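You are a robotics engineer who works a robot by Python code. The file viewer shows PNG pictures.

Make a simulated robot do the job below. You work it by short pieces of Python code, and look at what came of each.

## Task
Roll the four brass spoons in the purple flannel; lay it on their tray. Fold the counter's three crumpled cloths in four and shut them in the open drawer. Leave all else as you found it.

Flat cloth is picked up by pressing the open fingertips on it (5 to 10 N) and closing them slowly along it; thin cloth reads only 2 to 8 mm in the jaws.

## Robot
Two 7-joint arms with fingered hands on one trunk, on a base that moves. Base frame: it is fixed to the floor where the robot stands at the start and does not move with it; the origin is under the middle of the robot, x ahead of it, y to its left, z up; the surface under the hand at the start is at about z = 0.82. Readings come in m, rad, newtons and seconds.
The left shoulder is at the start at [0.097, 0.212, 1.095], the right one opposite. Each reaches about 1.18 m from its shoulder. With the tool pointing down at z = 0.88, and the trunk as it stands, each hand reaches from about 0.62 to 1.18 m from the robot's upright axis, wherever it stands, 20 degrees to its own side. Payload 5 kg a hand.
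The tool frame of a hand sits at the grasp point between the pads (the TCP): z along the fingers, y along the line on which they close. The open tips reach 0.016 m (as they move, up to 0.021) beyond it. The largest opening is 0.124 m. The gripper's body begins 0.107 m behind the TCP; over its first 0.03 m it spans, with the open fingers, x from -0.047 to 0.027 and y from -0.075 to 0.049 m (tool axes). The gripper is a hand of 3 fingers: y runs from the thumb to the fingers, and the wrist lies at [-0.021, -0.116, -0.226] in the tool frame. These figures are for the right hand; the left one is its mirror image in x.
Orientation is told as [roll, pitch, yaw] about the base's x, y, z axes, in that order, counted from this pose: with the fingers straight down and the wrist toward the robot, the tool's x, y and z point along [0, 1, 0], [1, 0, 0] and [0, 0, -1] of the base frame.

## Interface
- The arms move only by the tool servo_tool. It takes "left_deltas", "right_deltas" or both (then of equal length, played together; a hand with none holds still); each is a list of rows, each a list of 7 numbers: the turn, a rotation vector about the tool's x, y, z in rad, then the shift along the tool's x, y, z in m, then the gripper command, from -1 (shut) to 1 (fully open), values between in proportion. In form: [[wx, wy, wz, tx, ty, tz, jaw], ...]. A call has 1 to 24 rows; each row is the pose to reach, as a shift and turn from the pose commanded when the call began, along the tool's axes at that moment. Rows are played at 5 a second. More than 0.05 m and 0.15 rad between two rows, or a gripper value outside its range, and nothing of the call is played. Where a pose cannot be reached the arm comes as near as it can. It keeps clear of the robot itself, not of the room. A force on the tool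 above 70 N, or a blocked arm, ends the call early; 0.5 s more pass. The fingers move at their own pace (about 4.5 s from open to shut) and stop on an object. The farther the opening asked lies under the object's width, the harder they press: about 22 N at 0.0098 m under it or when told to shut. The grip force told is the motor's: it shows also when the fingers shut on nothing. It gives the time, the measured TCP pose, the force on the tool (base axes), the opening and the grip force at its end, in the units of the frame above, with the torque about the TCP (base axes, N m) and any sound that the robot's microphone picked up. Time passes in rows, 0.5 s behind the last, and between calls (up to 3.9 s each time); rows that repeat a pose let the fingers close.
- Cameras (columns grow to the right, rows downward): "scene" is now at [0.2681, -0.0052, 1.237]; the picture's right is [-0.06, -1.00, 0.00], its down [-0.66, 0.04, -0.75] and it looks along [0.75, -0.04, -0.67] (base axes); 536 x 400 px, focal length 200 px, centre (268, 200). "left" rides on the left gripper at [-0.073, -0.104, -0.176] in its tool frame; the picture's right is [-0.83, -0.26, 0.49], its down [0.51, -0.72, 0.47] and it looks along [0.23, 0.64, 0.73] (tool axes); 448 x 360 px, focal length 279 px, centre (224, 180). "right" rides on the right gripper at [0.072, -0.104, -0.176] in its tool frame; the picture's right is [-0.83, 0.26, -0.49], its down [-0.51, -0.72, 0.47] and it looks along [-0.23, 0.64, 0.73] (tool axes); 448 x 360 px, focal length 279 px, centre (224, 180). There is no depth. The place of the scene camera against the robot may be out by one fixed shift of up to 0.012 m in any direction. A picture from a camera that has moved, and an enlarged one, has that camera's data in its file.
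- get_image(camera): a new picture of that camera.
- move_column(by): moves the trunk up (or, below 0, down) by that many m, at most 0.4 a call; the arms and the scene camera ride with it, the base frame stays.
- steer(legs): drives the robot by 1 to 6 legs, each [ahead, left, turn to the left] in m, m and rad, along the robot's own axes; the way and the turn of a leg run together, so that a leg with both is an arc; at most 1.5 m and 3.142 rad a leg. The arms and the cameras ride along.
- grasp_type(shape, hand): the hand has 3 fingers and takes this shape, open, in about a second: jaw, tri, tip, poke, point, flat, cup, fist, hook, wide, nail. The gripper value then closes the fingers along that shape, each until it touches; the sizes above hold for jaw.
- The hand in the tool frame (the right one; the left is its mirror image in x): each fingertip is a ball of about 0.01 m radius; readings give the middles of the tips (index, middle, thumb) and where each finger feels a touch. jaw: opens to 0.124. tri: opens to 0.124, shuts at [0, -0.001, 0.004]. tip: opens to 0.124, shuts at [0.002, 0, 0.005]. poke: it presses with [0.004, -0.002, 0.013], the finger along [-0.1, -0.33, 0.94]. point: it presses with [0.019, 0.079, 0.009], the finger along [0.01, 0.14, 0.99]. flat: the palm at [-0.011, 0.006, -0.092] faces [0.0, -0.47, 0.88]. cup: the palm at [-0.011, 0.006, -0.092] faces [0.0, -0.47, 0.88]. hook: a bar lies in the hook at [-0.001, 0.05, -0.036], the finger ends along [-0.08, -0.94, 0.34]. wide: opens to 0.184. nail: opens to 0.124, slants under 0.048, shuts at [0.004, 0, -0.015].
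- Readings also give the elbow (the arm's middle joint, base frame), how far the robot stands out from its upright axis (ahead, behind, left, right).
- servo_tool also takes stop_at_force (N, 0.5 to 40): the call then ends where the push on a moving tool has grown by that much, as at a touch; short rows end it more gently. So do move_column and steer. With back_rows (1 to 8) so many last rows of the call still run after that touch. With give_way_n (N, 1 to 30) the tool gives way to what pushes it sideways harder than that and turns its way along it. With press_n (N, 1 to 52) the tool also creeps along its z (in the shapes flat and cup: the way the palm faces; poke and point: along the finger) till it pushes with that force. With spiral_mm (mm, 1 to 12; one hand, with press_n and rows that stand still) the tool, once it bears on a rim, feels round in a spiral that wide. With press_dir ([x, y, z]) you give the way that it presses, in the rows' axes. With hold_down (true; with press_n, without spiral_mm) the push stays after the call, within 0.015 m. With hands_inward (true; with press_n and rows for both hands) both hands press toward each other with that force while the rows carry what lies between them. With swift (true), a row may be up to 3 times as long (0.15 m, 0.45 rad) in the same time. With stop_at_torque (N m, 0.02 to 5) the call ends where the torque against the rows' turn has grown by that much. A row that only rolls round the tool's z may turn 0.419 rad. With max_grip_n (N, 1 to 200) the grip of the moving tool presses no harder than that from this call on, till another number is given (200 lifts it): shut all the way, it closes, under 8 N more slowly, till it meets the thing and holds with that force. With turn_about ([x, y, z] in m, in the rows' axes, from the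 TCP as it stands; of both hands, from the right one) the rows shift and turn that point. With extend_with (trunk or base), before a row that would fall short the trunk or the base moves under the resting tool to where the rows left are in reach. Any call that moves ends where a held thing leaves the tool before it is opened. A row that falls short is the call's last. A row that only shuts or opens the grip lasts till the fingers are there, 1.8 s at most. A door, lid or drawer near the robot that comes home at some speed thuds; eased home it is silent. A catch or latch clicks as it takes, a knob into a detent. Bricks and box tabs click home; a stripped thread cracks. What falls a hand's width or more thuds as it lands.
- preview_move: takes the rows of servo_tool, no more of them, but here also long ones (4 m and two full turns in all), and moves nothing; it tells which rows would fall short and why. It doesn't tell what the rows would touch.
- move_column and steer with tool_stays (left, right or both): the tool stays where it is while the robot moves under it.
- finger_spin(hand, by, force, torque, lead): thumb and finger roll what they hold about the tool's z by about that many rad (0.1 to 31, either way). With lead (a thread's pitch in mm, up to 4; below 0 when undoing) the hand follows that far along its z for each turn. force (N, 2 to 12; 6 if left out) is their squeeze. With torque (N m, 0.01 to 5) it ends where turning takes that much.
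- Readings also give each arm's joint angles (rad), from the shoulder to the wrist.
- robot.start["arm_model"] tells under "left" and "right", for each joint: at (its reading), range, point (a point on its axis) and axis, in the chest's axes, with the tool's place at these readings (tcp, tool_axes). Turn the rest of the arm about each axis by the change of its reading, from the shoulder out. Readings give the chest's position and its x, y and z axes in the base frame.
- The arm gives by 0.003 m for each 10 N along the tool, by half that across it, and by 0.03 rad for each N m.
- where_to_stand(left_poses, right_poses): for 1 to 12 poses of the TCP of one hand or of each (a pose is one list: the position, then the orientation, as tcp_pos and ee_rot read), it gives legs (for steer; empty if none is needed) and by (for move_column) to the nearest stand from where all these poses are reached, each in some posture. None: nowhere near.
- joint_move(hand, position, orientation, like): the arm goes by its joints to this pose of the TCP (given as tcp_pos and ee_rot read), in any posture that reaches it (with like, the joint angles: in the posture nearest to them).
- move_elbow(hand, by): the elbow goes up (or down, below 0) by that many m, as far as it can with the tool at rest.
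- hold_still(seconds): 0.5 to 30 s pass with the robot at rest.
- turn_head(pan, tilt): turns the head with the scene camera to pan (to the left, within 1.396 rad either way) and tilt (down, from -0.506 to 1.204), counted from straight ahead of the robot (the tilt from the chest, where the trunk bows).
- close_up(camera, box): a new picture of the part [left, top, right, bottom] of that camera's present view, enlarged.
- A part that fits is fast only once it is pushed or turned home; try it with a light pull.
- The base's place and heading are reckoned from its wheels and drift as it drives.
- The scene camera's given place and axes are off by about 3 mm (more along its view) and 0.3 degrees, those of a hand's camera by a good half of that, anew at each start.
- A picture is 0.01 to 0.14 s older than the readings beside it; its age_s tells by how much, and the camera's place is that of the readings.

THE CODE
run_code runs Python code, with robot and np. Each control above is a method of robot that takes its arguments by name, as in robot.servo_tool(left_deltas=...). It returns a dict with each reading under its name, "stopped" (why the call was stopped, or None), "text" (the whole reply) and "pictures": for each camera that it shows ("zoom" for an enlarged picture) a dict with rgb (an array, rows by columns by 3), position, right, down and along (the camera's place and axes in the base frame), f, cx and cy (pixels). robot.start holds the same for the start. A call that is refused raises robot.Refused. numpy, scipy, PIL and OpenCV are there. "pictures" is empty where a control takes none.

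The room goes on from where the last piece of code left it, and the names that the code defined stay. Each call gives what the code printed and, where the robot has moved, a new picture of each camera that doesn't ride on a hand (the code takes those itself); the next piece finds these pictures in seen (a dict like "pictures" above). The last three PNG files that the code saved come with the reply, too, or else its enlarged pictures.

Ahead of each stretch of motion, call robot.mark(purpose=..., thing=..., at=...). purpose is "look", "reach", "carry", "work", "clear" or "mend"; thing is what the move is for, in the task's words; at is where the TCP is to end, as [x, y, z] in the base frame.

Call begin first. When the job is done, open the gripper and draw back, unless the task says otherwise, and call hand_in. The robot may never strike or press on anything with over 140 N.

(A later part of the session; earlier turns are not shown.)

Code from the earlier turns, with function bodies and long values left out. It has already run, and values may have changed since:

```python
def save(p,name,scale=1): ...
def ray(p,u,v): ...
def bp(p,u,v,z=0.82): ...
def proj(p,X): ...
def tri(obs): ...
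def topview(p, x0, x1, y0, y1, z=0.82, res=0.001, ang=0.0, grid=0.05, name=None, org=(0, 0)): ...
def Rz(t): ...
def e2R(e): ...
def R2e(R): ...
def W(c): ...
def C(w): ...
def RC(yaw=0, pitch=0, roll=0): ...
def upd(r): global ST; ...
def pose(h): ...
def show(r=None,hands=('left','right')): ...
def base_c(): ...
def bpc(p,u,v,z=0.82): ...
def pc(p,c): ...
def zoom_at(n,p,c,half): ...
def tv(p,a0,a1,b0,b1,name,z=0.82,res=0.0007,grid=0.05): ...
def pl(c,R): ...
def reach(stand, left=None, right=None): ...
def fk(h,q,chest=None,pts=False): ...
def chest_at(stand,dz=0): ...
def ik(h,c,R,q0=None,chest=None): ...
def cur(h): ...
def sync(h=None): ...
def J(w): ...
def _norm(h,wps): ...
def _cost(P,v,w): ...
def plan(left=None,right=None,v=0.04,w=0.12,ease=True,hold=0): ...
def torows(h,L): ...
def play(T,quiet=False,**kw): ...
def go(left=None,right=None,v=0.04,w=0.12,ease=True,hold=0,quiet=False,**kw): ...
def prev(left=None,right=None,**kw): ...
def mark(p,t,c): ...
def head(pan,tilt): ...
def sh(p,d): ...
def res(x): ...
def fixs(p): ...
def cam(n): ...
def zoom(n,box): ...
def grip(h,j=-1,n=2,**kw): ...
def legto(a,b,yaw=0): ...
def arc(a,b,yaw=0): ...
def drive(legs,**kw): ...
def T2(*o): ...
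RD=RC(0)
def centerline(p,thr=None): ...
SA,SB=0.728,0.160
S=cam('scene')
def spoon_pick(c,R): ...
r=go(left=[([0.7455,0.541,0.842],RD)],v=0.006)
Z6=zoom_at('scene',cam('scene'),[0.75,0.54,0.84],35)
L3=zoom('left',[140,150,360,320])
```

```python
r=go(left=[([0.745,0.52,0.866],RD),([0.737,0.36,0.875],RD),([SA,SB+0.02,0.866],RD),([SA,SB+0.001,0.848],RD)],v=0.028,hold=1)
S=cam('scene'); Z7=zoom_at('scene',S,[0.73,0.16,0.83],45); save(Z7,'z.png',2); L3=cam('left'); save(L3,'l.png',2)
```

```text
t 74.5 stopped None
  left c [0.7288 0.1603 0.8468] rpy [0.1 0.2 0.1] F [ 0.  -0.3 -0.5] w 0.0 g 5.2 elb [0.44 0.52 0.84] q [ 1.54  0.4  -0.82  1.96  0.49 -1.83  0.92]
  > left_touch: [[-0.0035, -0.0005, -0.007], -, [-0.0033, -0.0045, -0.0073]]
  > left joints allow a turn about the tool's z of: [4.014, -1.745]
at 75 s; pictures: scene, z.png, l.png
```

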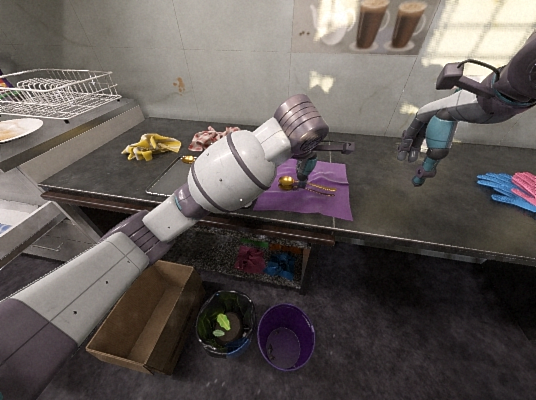

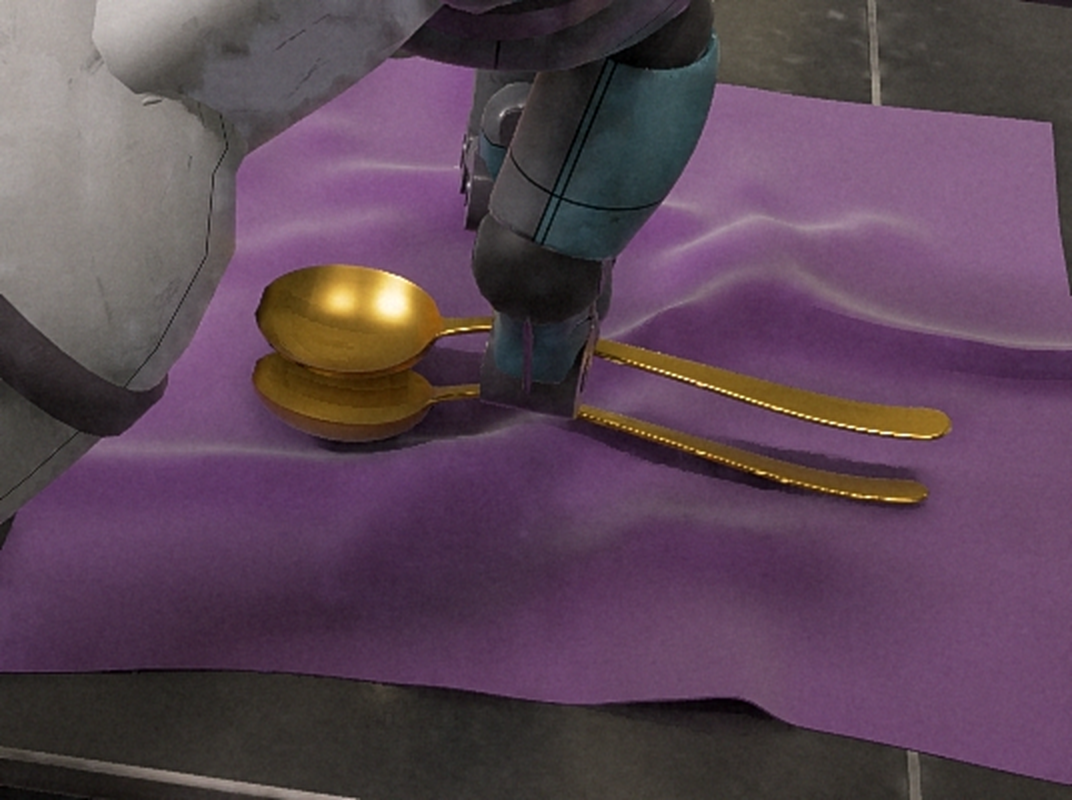

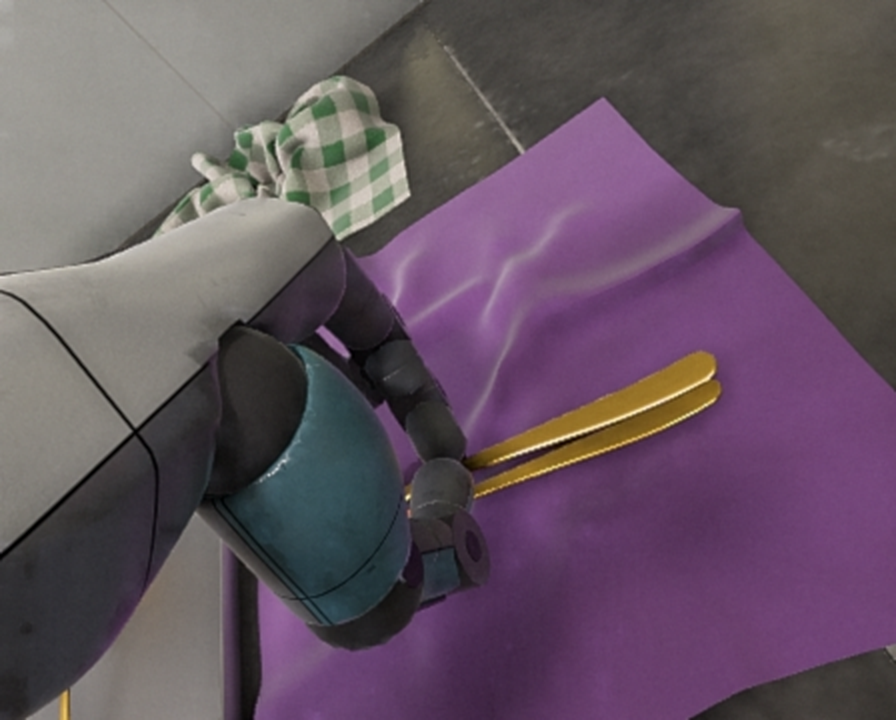

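```python
r=go(left=[([SA,SB+0.002,0.826],RD)],v=0.003,ease=False,stop_at_force=0.9)
Z7=zoom_at('scene',S,[0.73,0.16,0.83],45); save(Z7,'z.png',2); L3=cam('left'); save(L3,'l.png',2)
```

```text
t 76.5 stopped stopped in row 7 (left hand): the force on the tool changed by as much as was asked; the commanded pose now lies on the row's line, as far along as the tool got
  left c [0.7278 0.162  0.8306] rpy [0.1 0.1 0.1] F [ 0.2 -0.   0. ] w 0.0 g 5.8 elb [0.43 0.52 0.84] q [ 1.53  0.41 -0.83  1.96  0.48 -1.8   0.93]
  > left_touch: [[-0.006, 0.0002, -0.0065], -, [-0.0046, -0.0052, -0.007]]
  > left joints allow a turn about the tool's z of: [4.014, -0.349]
  > stopped in row 7 (left hand): the force on the tool changed by as much as was asked; the commanded pose now lies on the row's line, as far along as the tool got
at 77 s; pictures: scene, z.png, l.png
```

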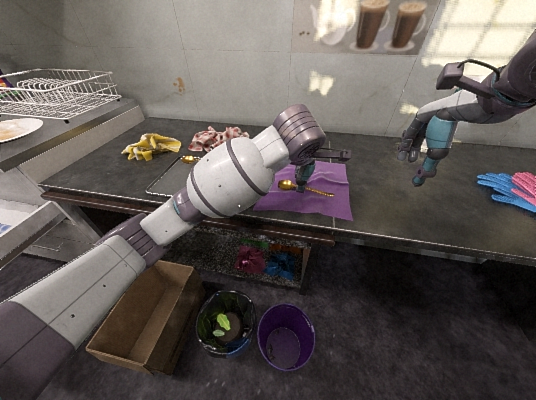

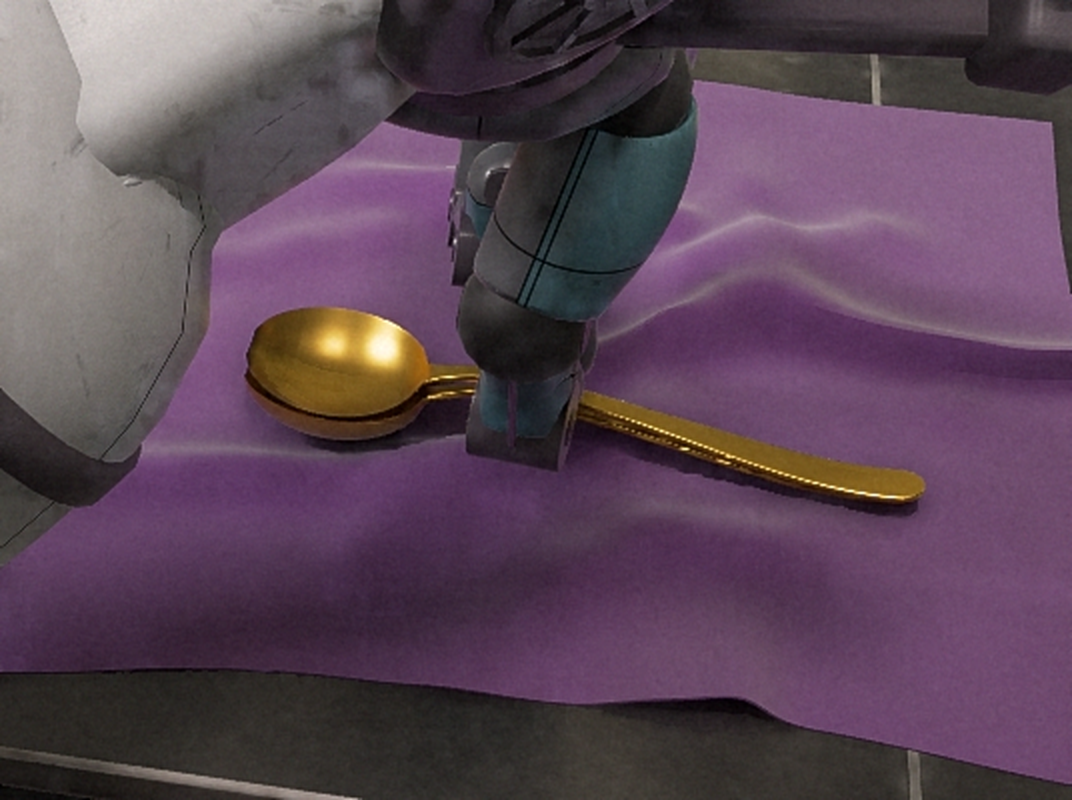

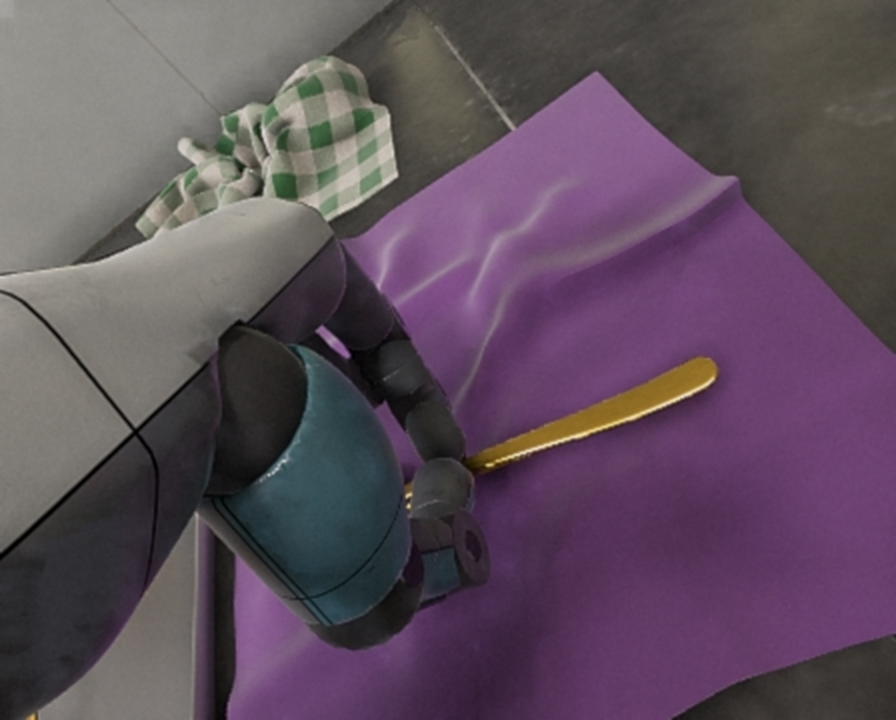

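```python
mark('clear','brass spoon 2',[SA,SB,0.86])
grip('left',J(0.015),1,quiet=True)
mark('reach','brass spoon 3',[0.804,0.536,0.827])
r=go(left=[([SA,SB+0.004,0.866],RD),([0.765,0.35,0.88],RD),([0.803,0.52,0.868],RD),([0.804,0.536,0.846],RD)],v=0.035,hold=1)
S=cam('scene'); Z6=zoom_at('scene',S,[0.73,0.16,0.83],45); save(Z6,'z.png',2); L3=cam('left'); save(L3,'l.png',2)
tv(L3,0.74,0.88,0.40,0.60,'t.png',z=0.835,res=0.00025,grid=0.01)
```

```text
t 81.5 stopped None
  left c [0.8043 0.5362 0.8457] rpy [ 0.  -0.2 -0.1] F [ 0.2 -0.3  0. ] w 0.0155 g 0.0 elb [0.31 0.71 0.89] q [ 1.4   0.87 -0.47  1.73  0.84 -1.44  0.42]
  > left joints allow a turn about the tool's z of: [3.142, -2.618]
at 81 s; pictures: scene, z.png, l.png, t.png
```

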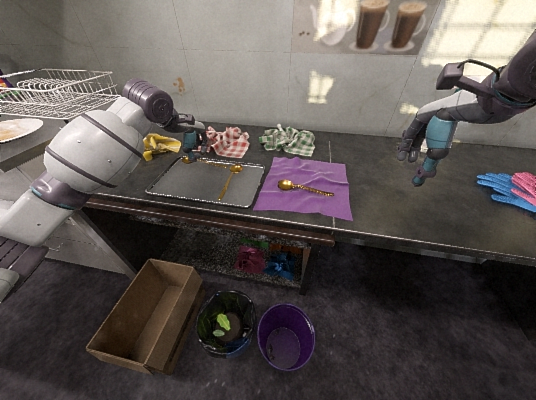

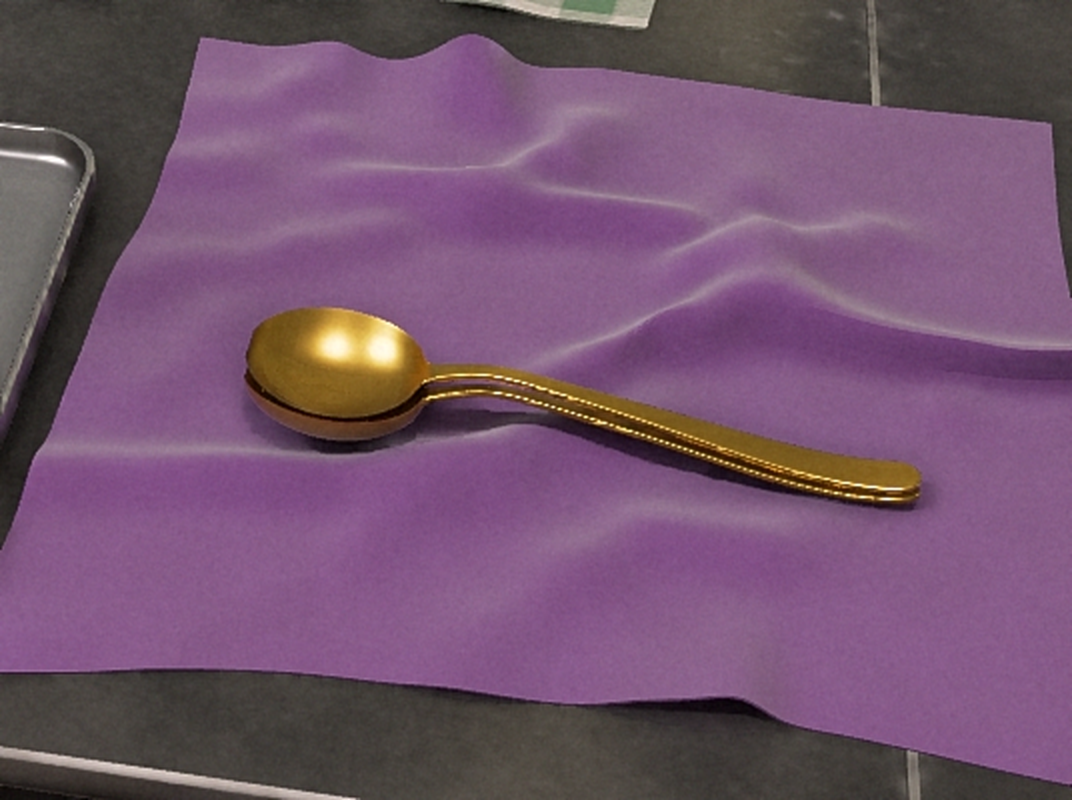

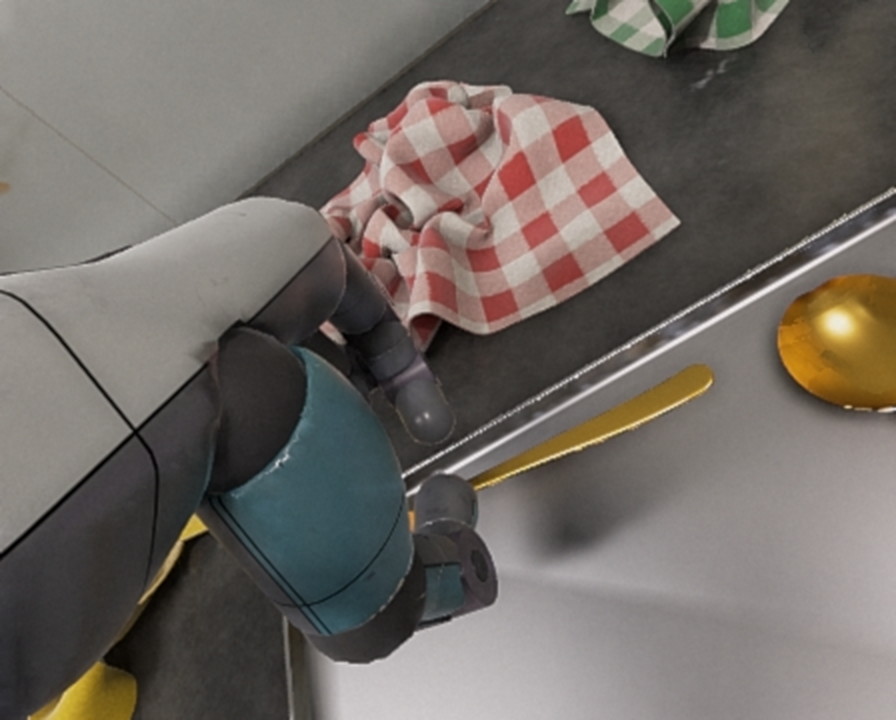

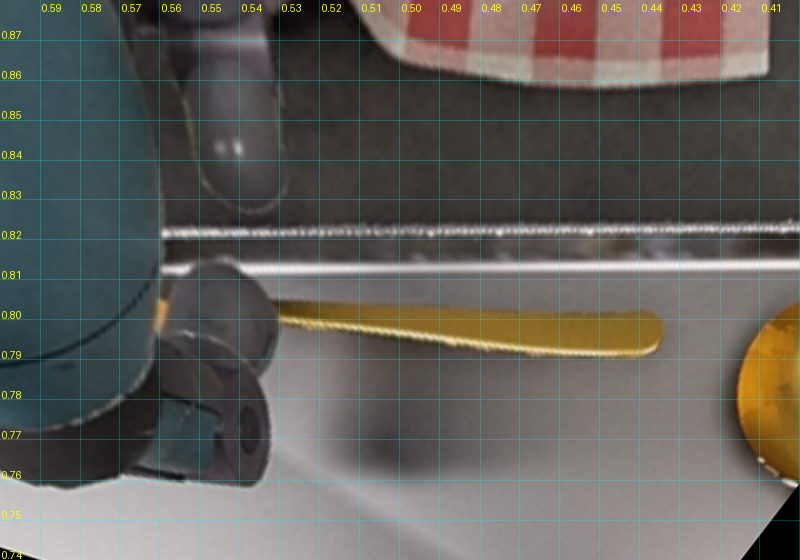

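```python
r=go(left=[([0.8035,0.536,0.8262],RD)],v=0.005,ease=False,stop_at_force=1.5)
r=grip('left',-1,2,max_grip_n=8)
mark('carry','brass spoon 3',[SA,SB,0.837])
r=go(left=[([0.803,0.536,0.842],RD)],v=0.006)
Z6=zoom_at('scene',cam('scene'),[0.80,0.54,0.84],35); save(Z6,'z.png',2); L3=zoom('left',[140,150,360,320]); save(L3,'l.png',2)
```

```text
t 82.8 stopped None
  left c [0.8038 0.5363 0.8262] rpy [ 0.1 -0.2 -0.1] F [ 0.2 -0.2  0. ] w 0.0155 g 0.0 elb [0.31 0.71 0.88] q [ 1.37  0.87 -0.47  1.73  0.82 -1.41  0.42]
  > left joints allow a turn about the tool's z of: [3.316, -2.618]
t 84.4 stopped None
  left c [0.8038 0.5359 0.8281] rpy [ 0.1 -0.3 -0.1] F [0.5 0.1 3.1] w 0.0 g 4.7 elb [0.31 0.71 0.88] q [ 1.37  0.87 -0.47  1.73  0.82 -1.41  0.42]
  > left_touch: [[-0.0075, 0.0008, -0.0083], -, [-0.0037, -0.005, -0.0079]]
  > left joints allow a turn about the tool's z of: [3.316, -2.618]
t 85.7 stopped None
  left c [0.8029 0.5357 0.8422] rpy [-0.1  0.3  0.4] F [ 0.1 -0.1 -0.5] w 0.0 g 7.7 elb [0.31 0.71 0.89] q [ 1.4   0.87 -0.47  1.73  0.83 -1.45  0.43]
  > left_touch: [[-0.004, 0.0005, -0.0075], -, [-0.0066, -0.0055, -0.0086]]
  > left joints allow a turn about the tool's z of: [3.142, -1.047]
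at 86 s; pictures: scene, z.png, l.png
```

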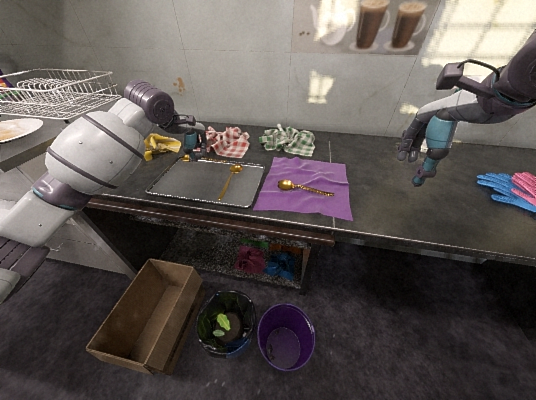

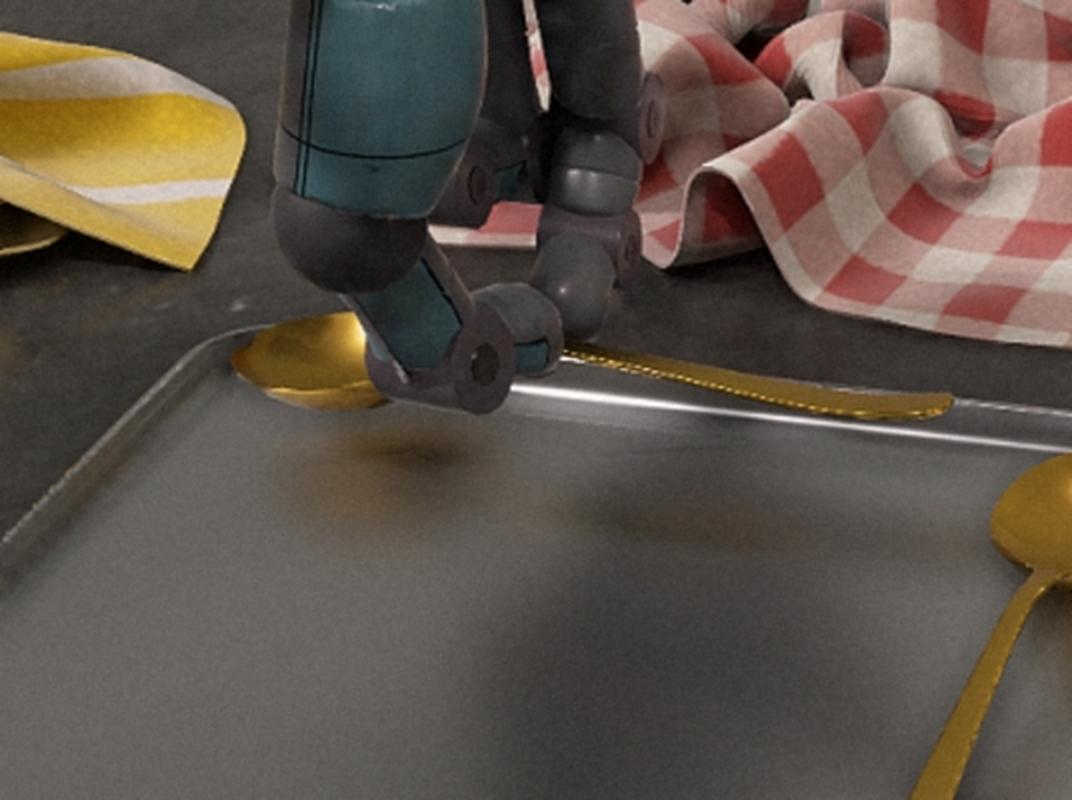

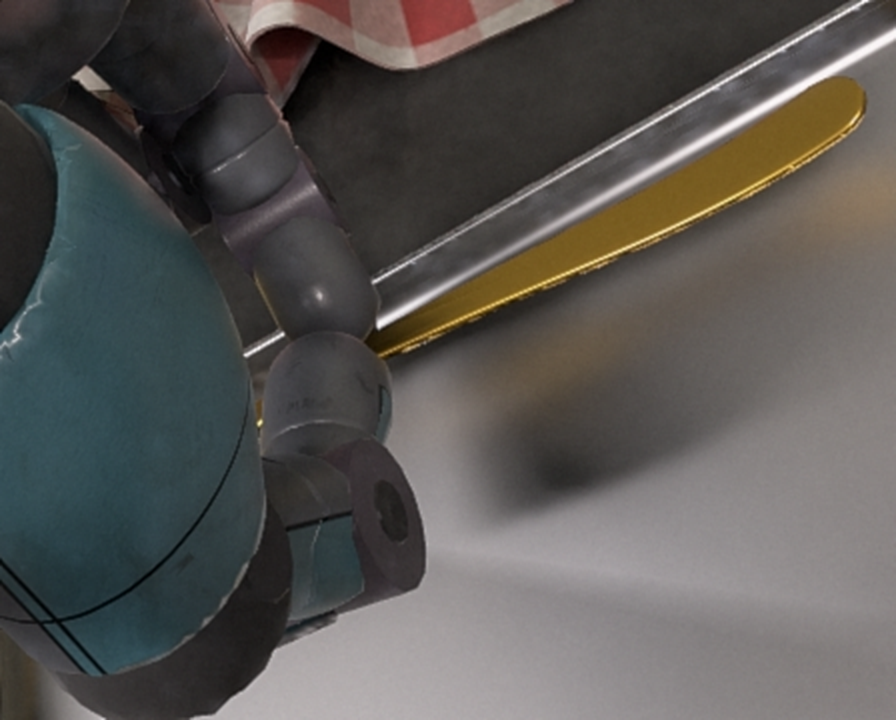

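```python
r=go(left=[([0.80,0.52,0.866],RD),([0.765,0.36,0.877],RD),([SA+0.002,SB+0.02,0.87],RD),([SA,SB+0.001,0.853],RD)],v=0.028,hold=1)
S=cam('scene'); Z7=zoom_at('scene',S,[0.73,0.16,0.83],45); save(Z7,'z.png',2); L3=cam('left'); save(L3,'l.png',2)
```

```text
t 89.3 stopped None
  left c [0.727  0.1608 0.8525] rpy [ 0.1 -0.3 -0.1] F [ 0.3  0.  -0.5] w 0.0 g 8.3 elb [0.44 0.52 0.84] q [ 1.55  0.41 -0.82  1.97  0.5  -1.83  0.92]
  > left_touch: [[-0.0045, 0.0005, -0.0068], -, [-0.0061, -0.005, -0.0085]]
  > left joints allow a turn about the tool's z of: [4.014, -1.745]
at 89 s; pictures: scene, z.png, l.png
```

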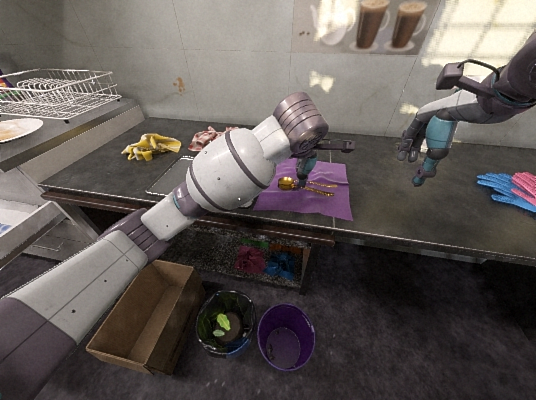

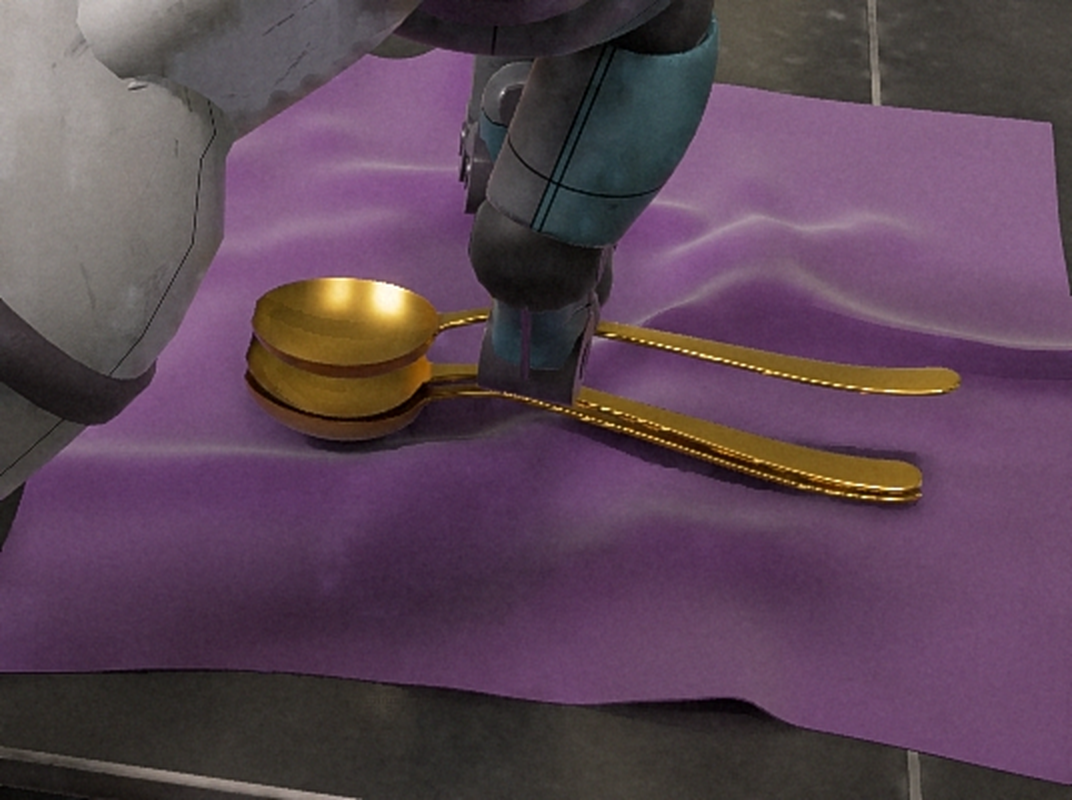

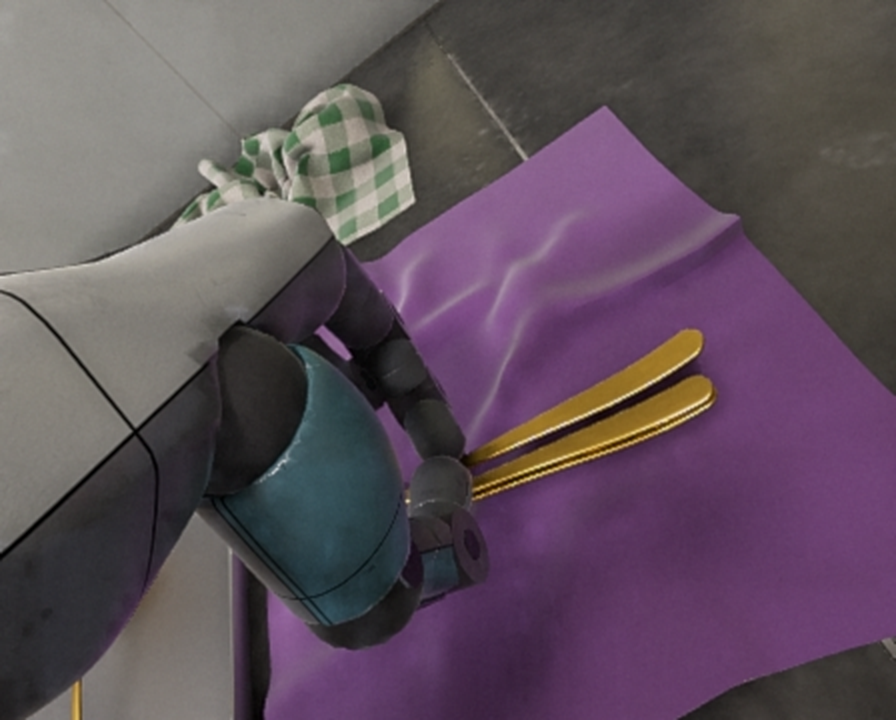

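```python
R3=RC(-3.5)
r=go(left=[([SA,SB+0.003,0.843],R3),([SA,SB+0.003,0.831],R3)],v=0.0035,ease=False,stop_at_force=0.9)
Z7=zoom_at('scene',S,[0.73,0.16,0.83],45); save(Z7,'z.png',2); L3=cam('left'); save(L3,'l.png',2)
```

```text
t 91.2 stopped stopped in row 7 (left hand): the force on the tool changed by as much as was asked; the commanded pose now lies on the row's line, as far along as the tool got
  left c [0.7277 0.1634 0.8369] rpy [ 0.   0.2 -3.3] F [ 0.2  0.1 -0.4] w 0.0 g 7.8 elb [0.43 0.53 0.84] q [ 1.53  0.42 -0.82  1.96  0.52 -1.78  0.87]
  > left_touch: [[-0.0062, 0.001, -0.0071], -, [-0.0059, -0.0042, -0.0076]]
  > left joints allow a turn about the tool's z of: [4.014, -1.92]
  > stopped in row 7 (left hand): the force on the tool changed by as much as was asked; the commanded pose now lies on the row's line, as far along as the tool got
at 91 s; pictures: scene, z.png, l.png
```

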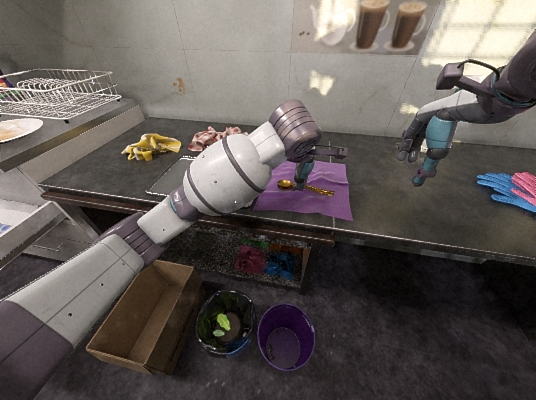

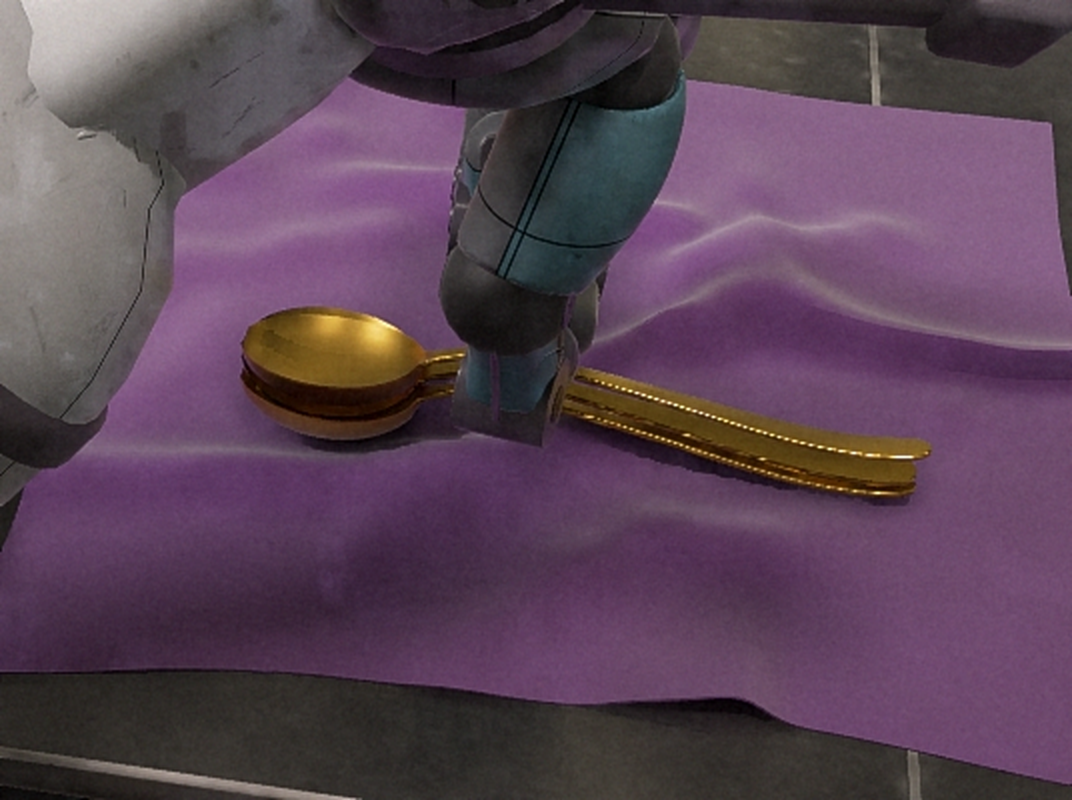

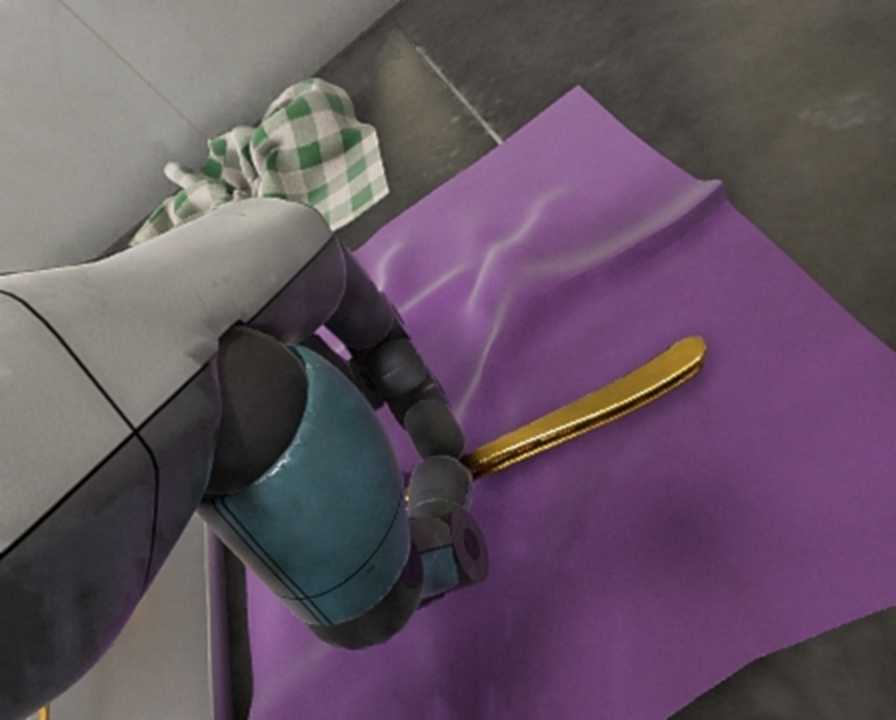

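```python
mark('clear','brass spoon 3',[SA,SB,0.87])
grip('left',J(0.02),1,quiet=True)
R4=RC(-92)
wp=[([SA,SB+0.005,0.872],RC(-5)),([0.73,0.30,0.885],RC(-55)),([0.7305,0.3925,0.868],RC(-90)),([0.7305,0.3925,0.848],R4)]
prev(left=wp)
mark('reach','brass spoon 4',[0.7305,0.3925,0.826])
r=go(left=wp,v=0.03,w=0.13,hold=1)
S=cam('scene'); Z6=zoom_at('scene',S,[0.73,0.27,0.83],75); save(Z6,'z.png',2); L3=cam('left'); save(L3,'l.png',2)
tv(L3,0.60,0.80,0.33,0.47,'t.png',z=0.835,res=0.00025,grid=0.01)
```

```text
15 rows: every row is in reach
left fingertips at the last pose, as now bent (base frame): [[0.807, 0.121, 0.863], [0.833, 0.138, 0.905], [0.824, 0.158, 0.865]]
t 96.2 stopped None
  left c [0.732  0.393  0.8477] rpy [  0.2  -0.1 -92.2] F [ 0.3 -0.1  0.1] w 0.0206 g 0.0 elb [0.38 0.66 0.89] q [ 1.54  0.72 -0.56  1.56  1.61 -1.71 -0.97]
  > left joints allow a turn about the tool's z of: [2.094, -3.665]
at 96 s; pictures: scene, z.png, l.png, t.png
```

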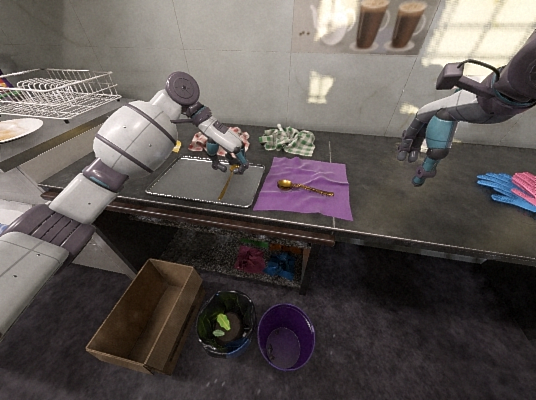

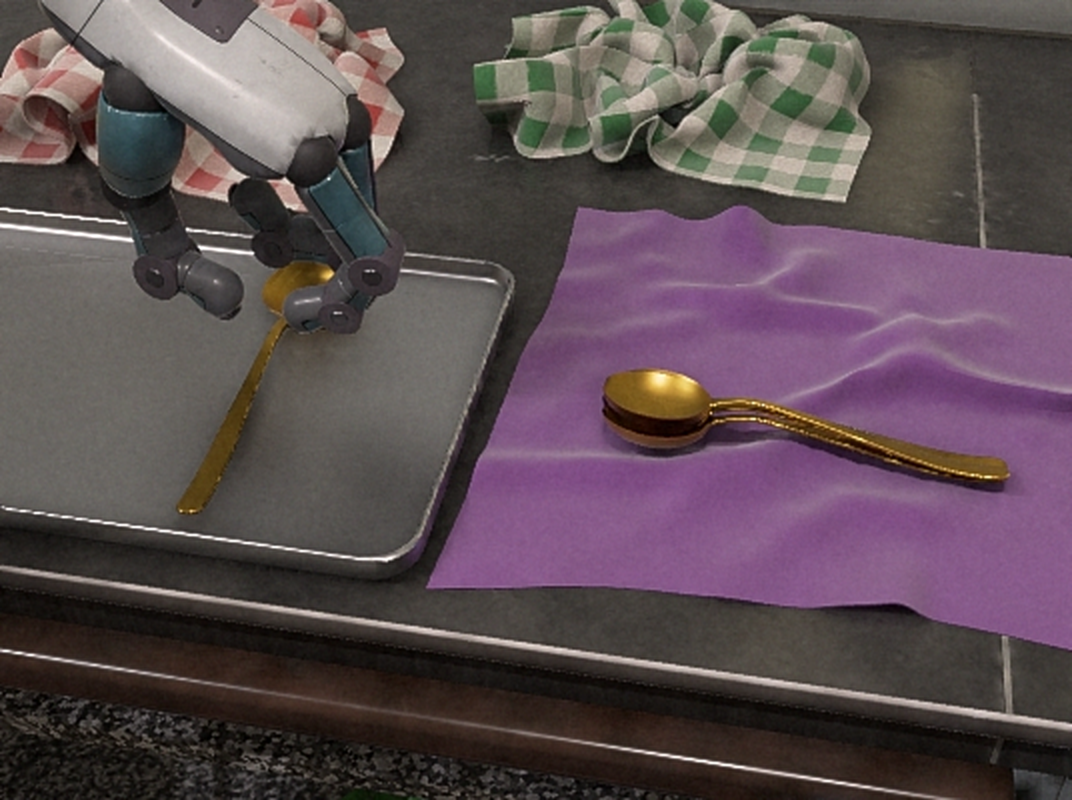

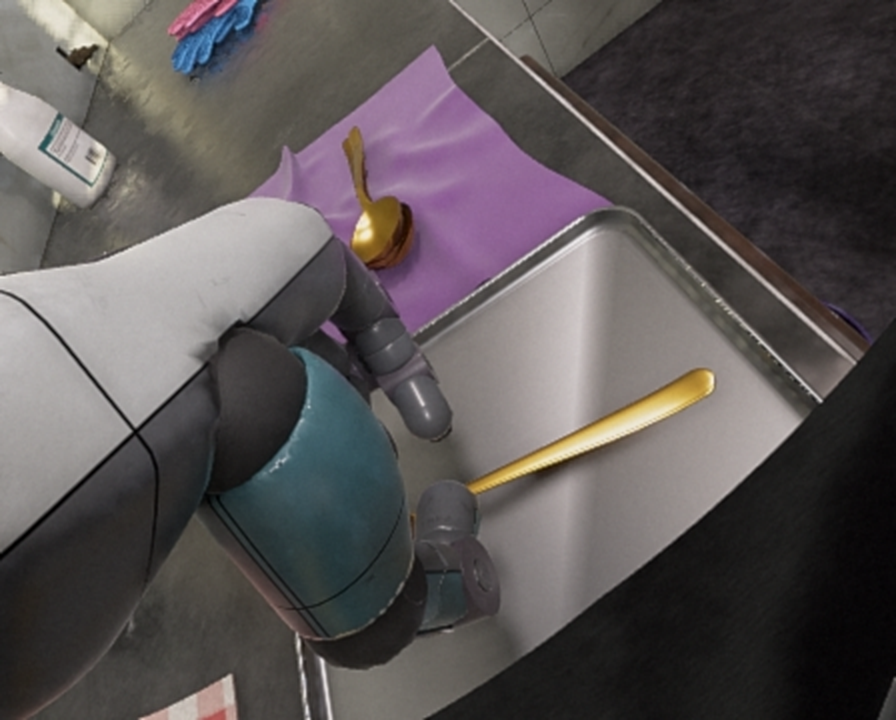

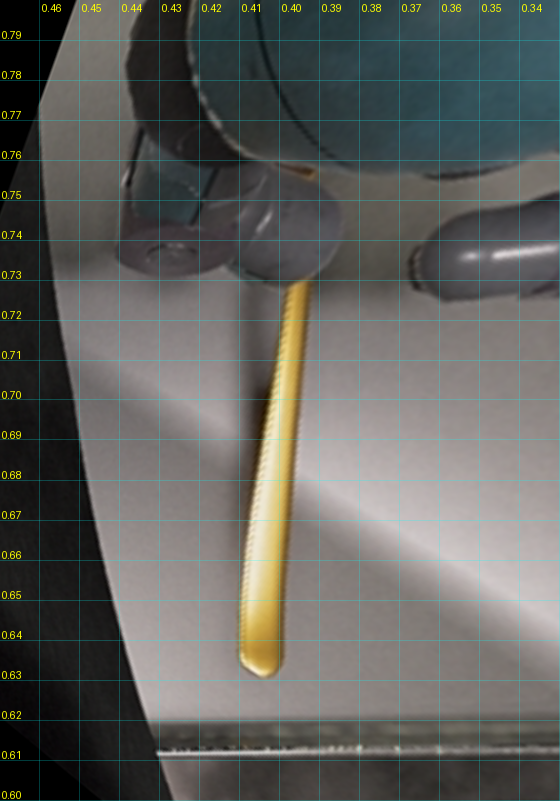

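```python
c1=spoon_pick(np.array([0.7318,0.3935,0.826]),R4)
mark('carry','brass spoon 4',[SA,SB,0.842])
r=go(left=[([0.7318,0.3935,0.843],R4)],v=0.006)
Z6=zoom_at('scene',cam('scene'),[0.72,0.39,0.84],35); save(Z6,'z.png',2); L3=zoom('left',[140,150,360,320]); save(L3,'l.png',2)
```

```text
t 99.0 stopped None
  left c [0.7313 0.3931 0.8272] rpy [ -0.3  -0.1 -92.1] F [-0.2  0.3  2.7] w 0.0 g 6.7 elb [0.38 0.66 0.88] q [ 1.51  0.72 -0.56  1.55  1.6  -1.7  -0.99]
  > left_touch: [[-0.0066, 0.0013, -0.0087], -, [-0.0022, -0.0045, -0.0085]]
  > left joints allow a turn about the tool's z of: [2.094, -3.665]
t 100.1 stopped None
  left c [0.7313 0.3929 0.8413] rpy [  0.2   0.1 -92. ] F [ 0.2 -0.  -0.4] w 0.0 g 8.3 elb [0.38 0.66 0.89] q [ 1.53  0.72 -0.56  1.56  1.61 -1.7  -0.98]
  > left_touch: [[-0.0057, 0.0006, -0.0069], -, [-0.0064, -0.0052, -0.0073]]
  > left joints allow a turn about the tool's z of: [2.094, -3.665]
at 100 s; pictures: scene, z.png, l.png
```

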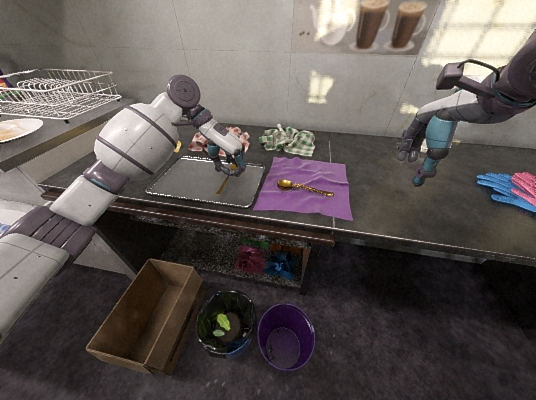

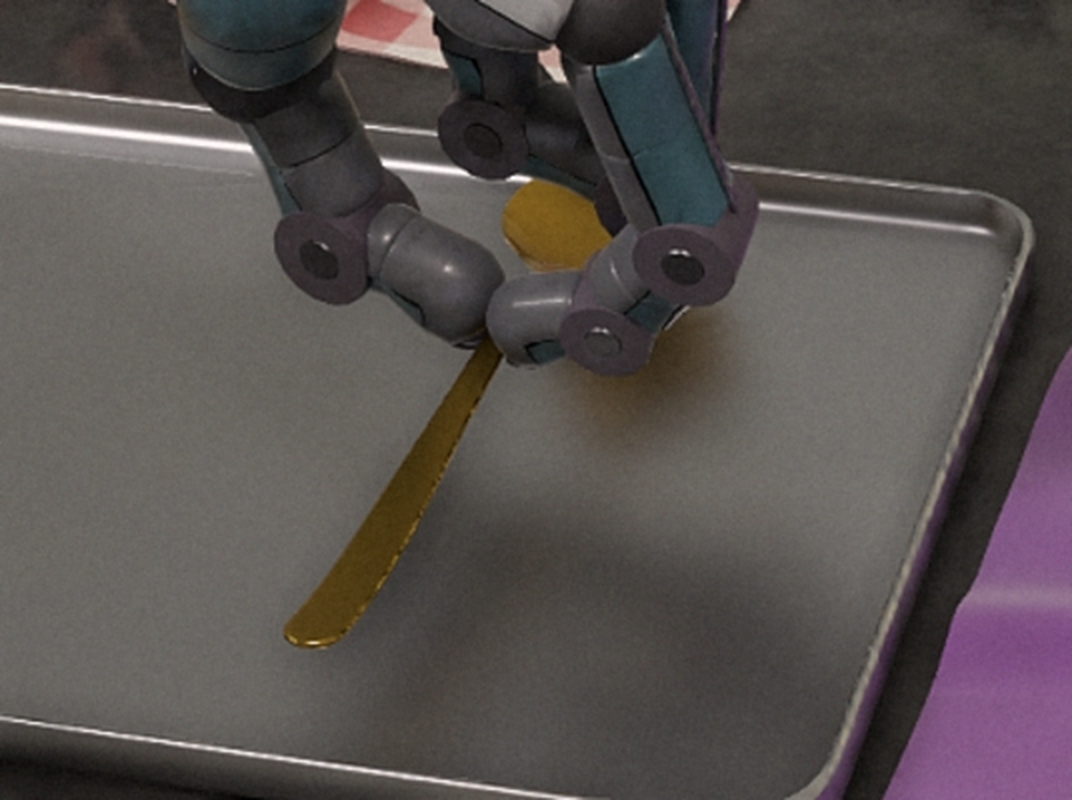

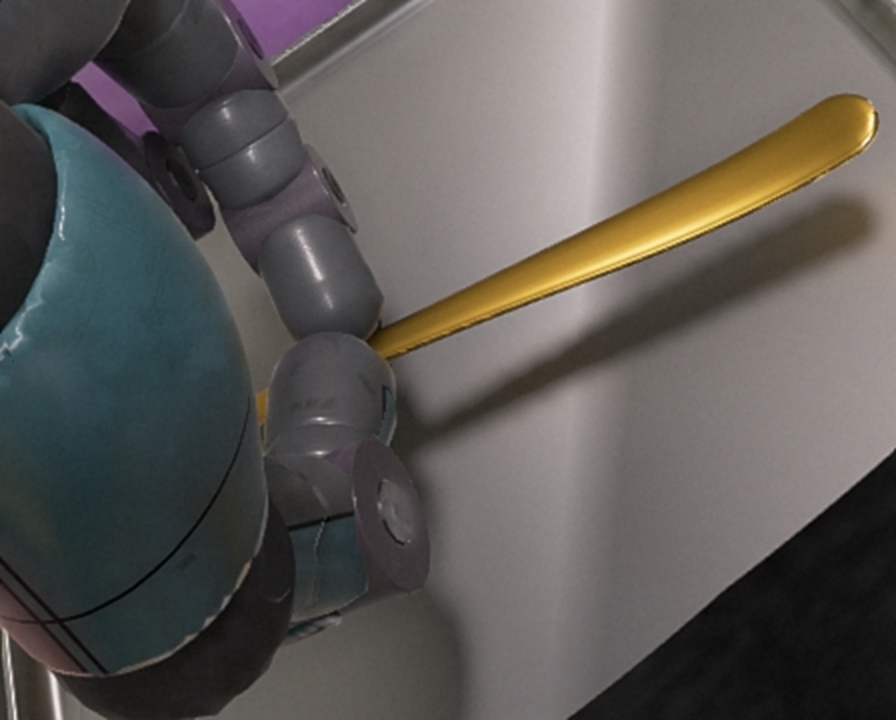

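```python
R3=RC(-1.5)
r=go(left=[([0.731,0.385,0.868],RC(-88)),([0.73,0.28,0.882],RC(-45)),([SA+0.001,SB+0.012,0.877],RC(-4)),([SA+0.001,SB+0.004,0.858],R3)],v=0.025,w=0.11,hold=1)
S=cam('scene'); Z7=zoom_at('scene',S,[0.73,0.16,0.83],45); save(Z7,'z.png',2); L3=cam('left'); save(L3,'l.png',2)
```

```text
t 103.9 stopped None
  left c [0.7303 0.1652 0.858 ] rpy [-0.2  0.2 -1.6] F [-0.1 -0.  -0.3] w 0.0 g 7.7 elb [0.44 0.53 0.85] q [ 1.57  0.42 -0.82  1.96  0.54 -1.82  0.91]
  > left_touch: [[-0.0058, 0.0009, -0.0077], -, [-0.007, -0.0057, -0.0066]]
  > left joints allow a turn about the tool's z of: [4.014, -1.92]
at 104 s; pictures: scene, z.png, l.png
```

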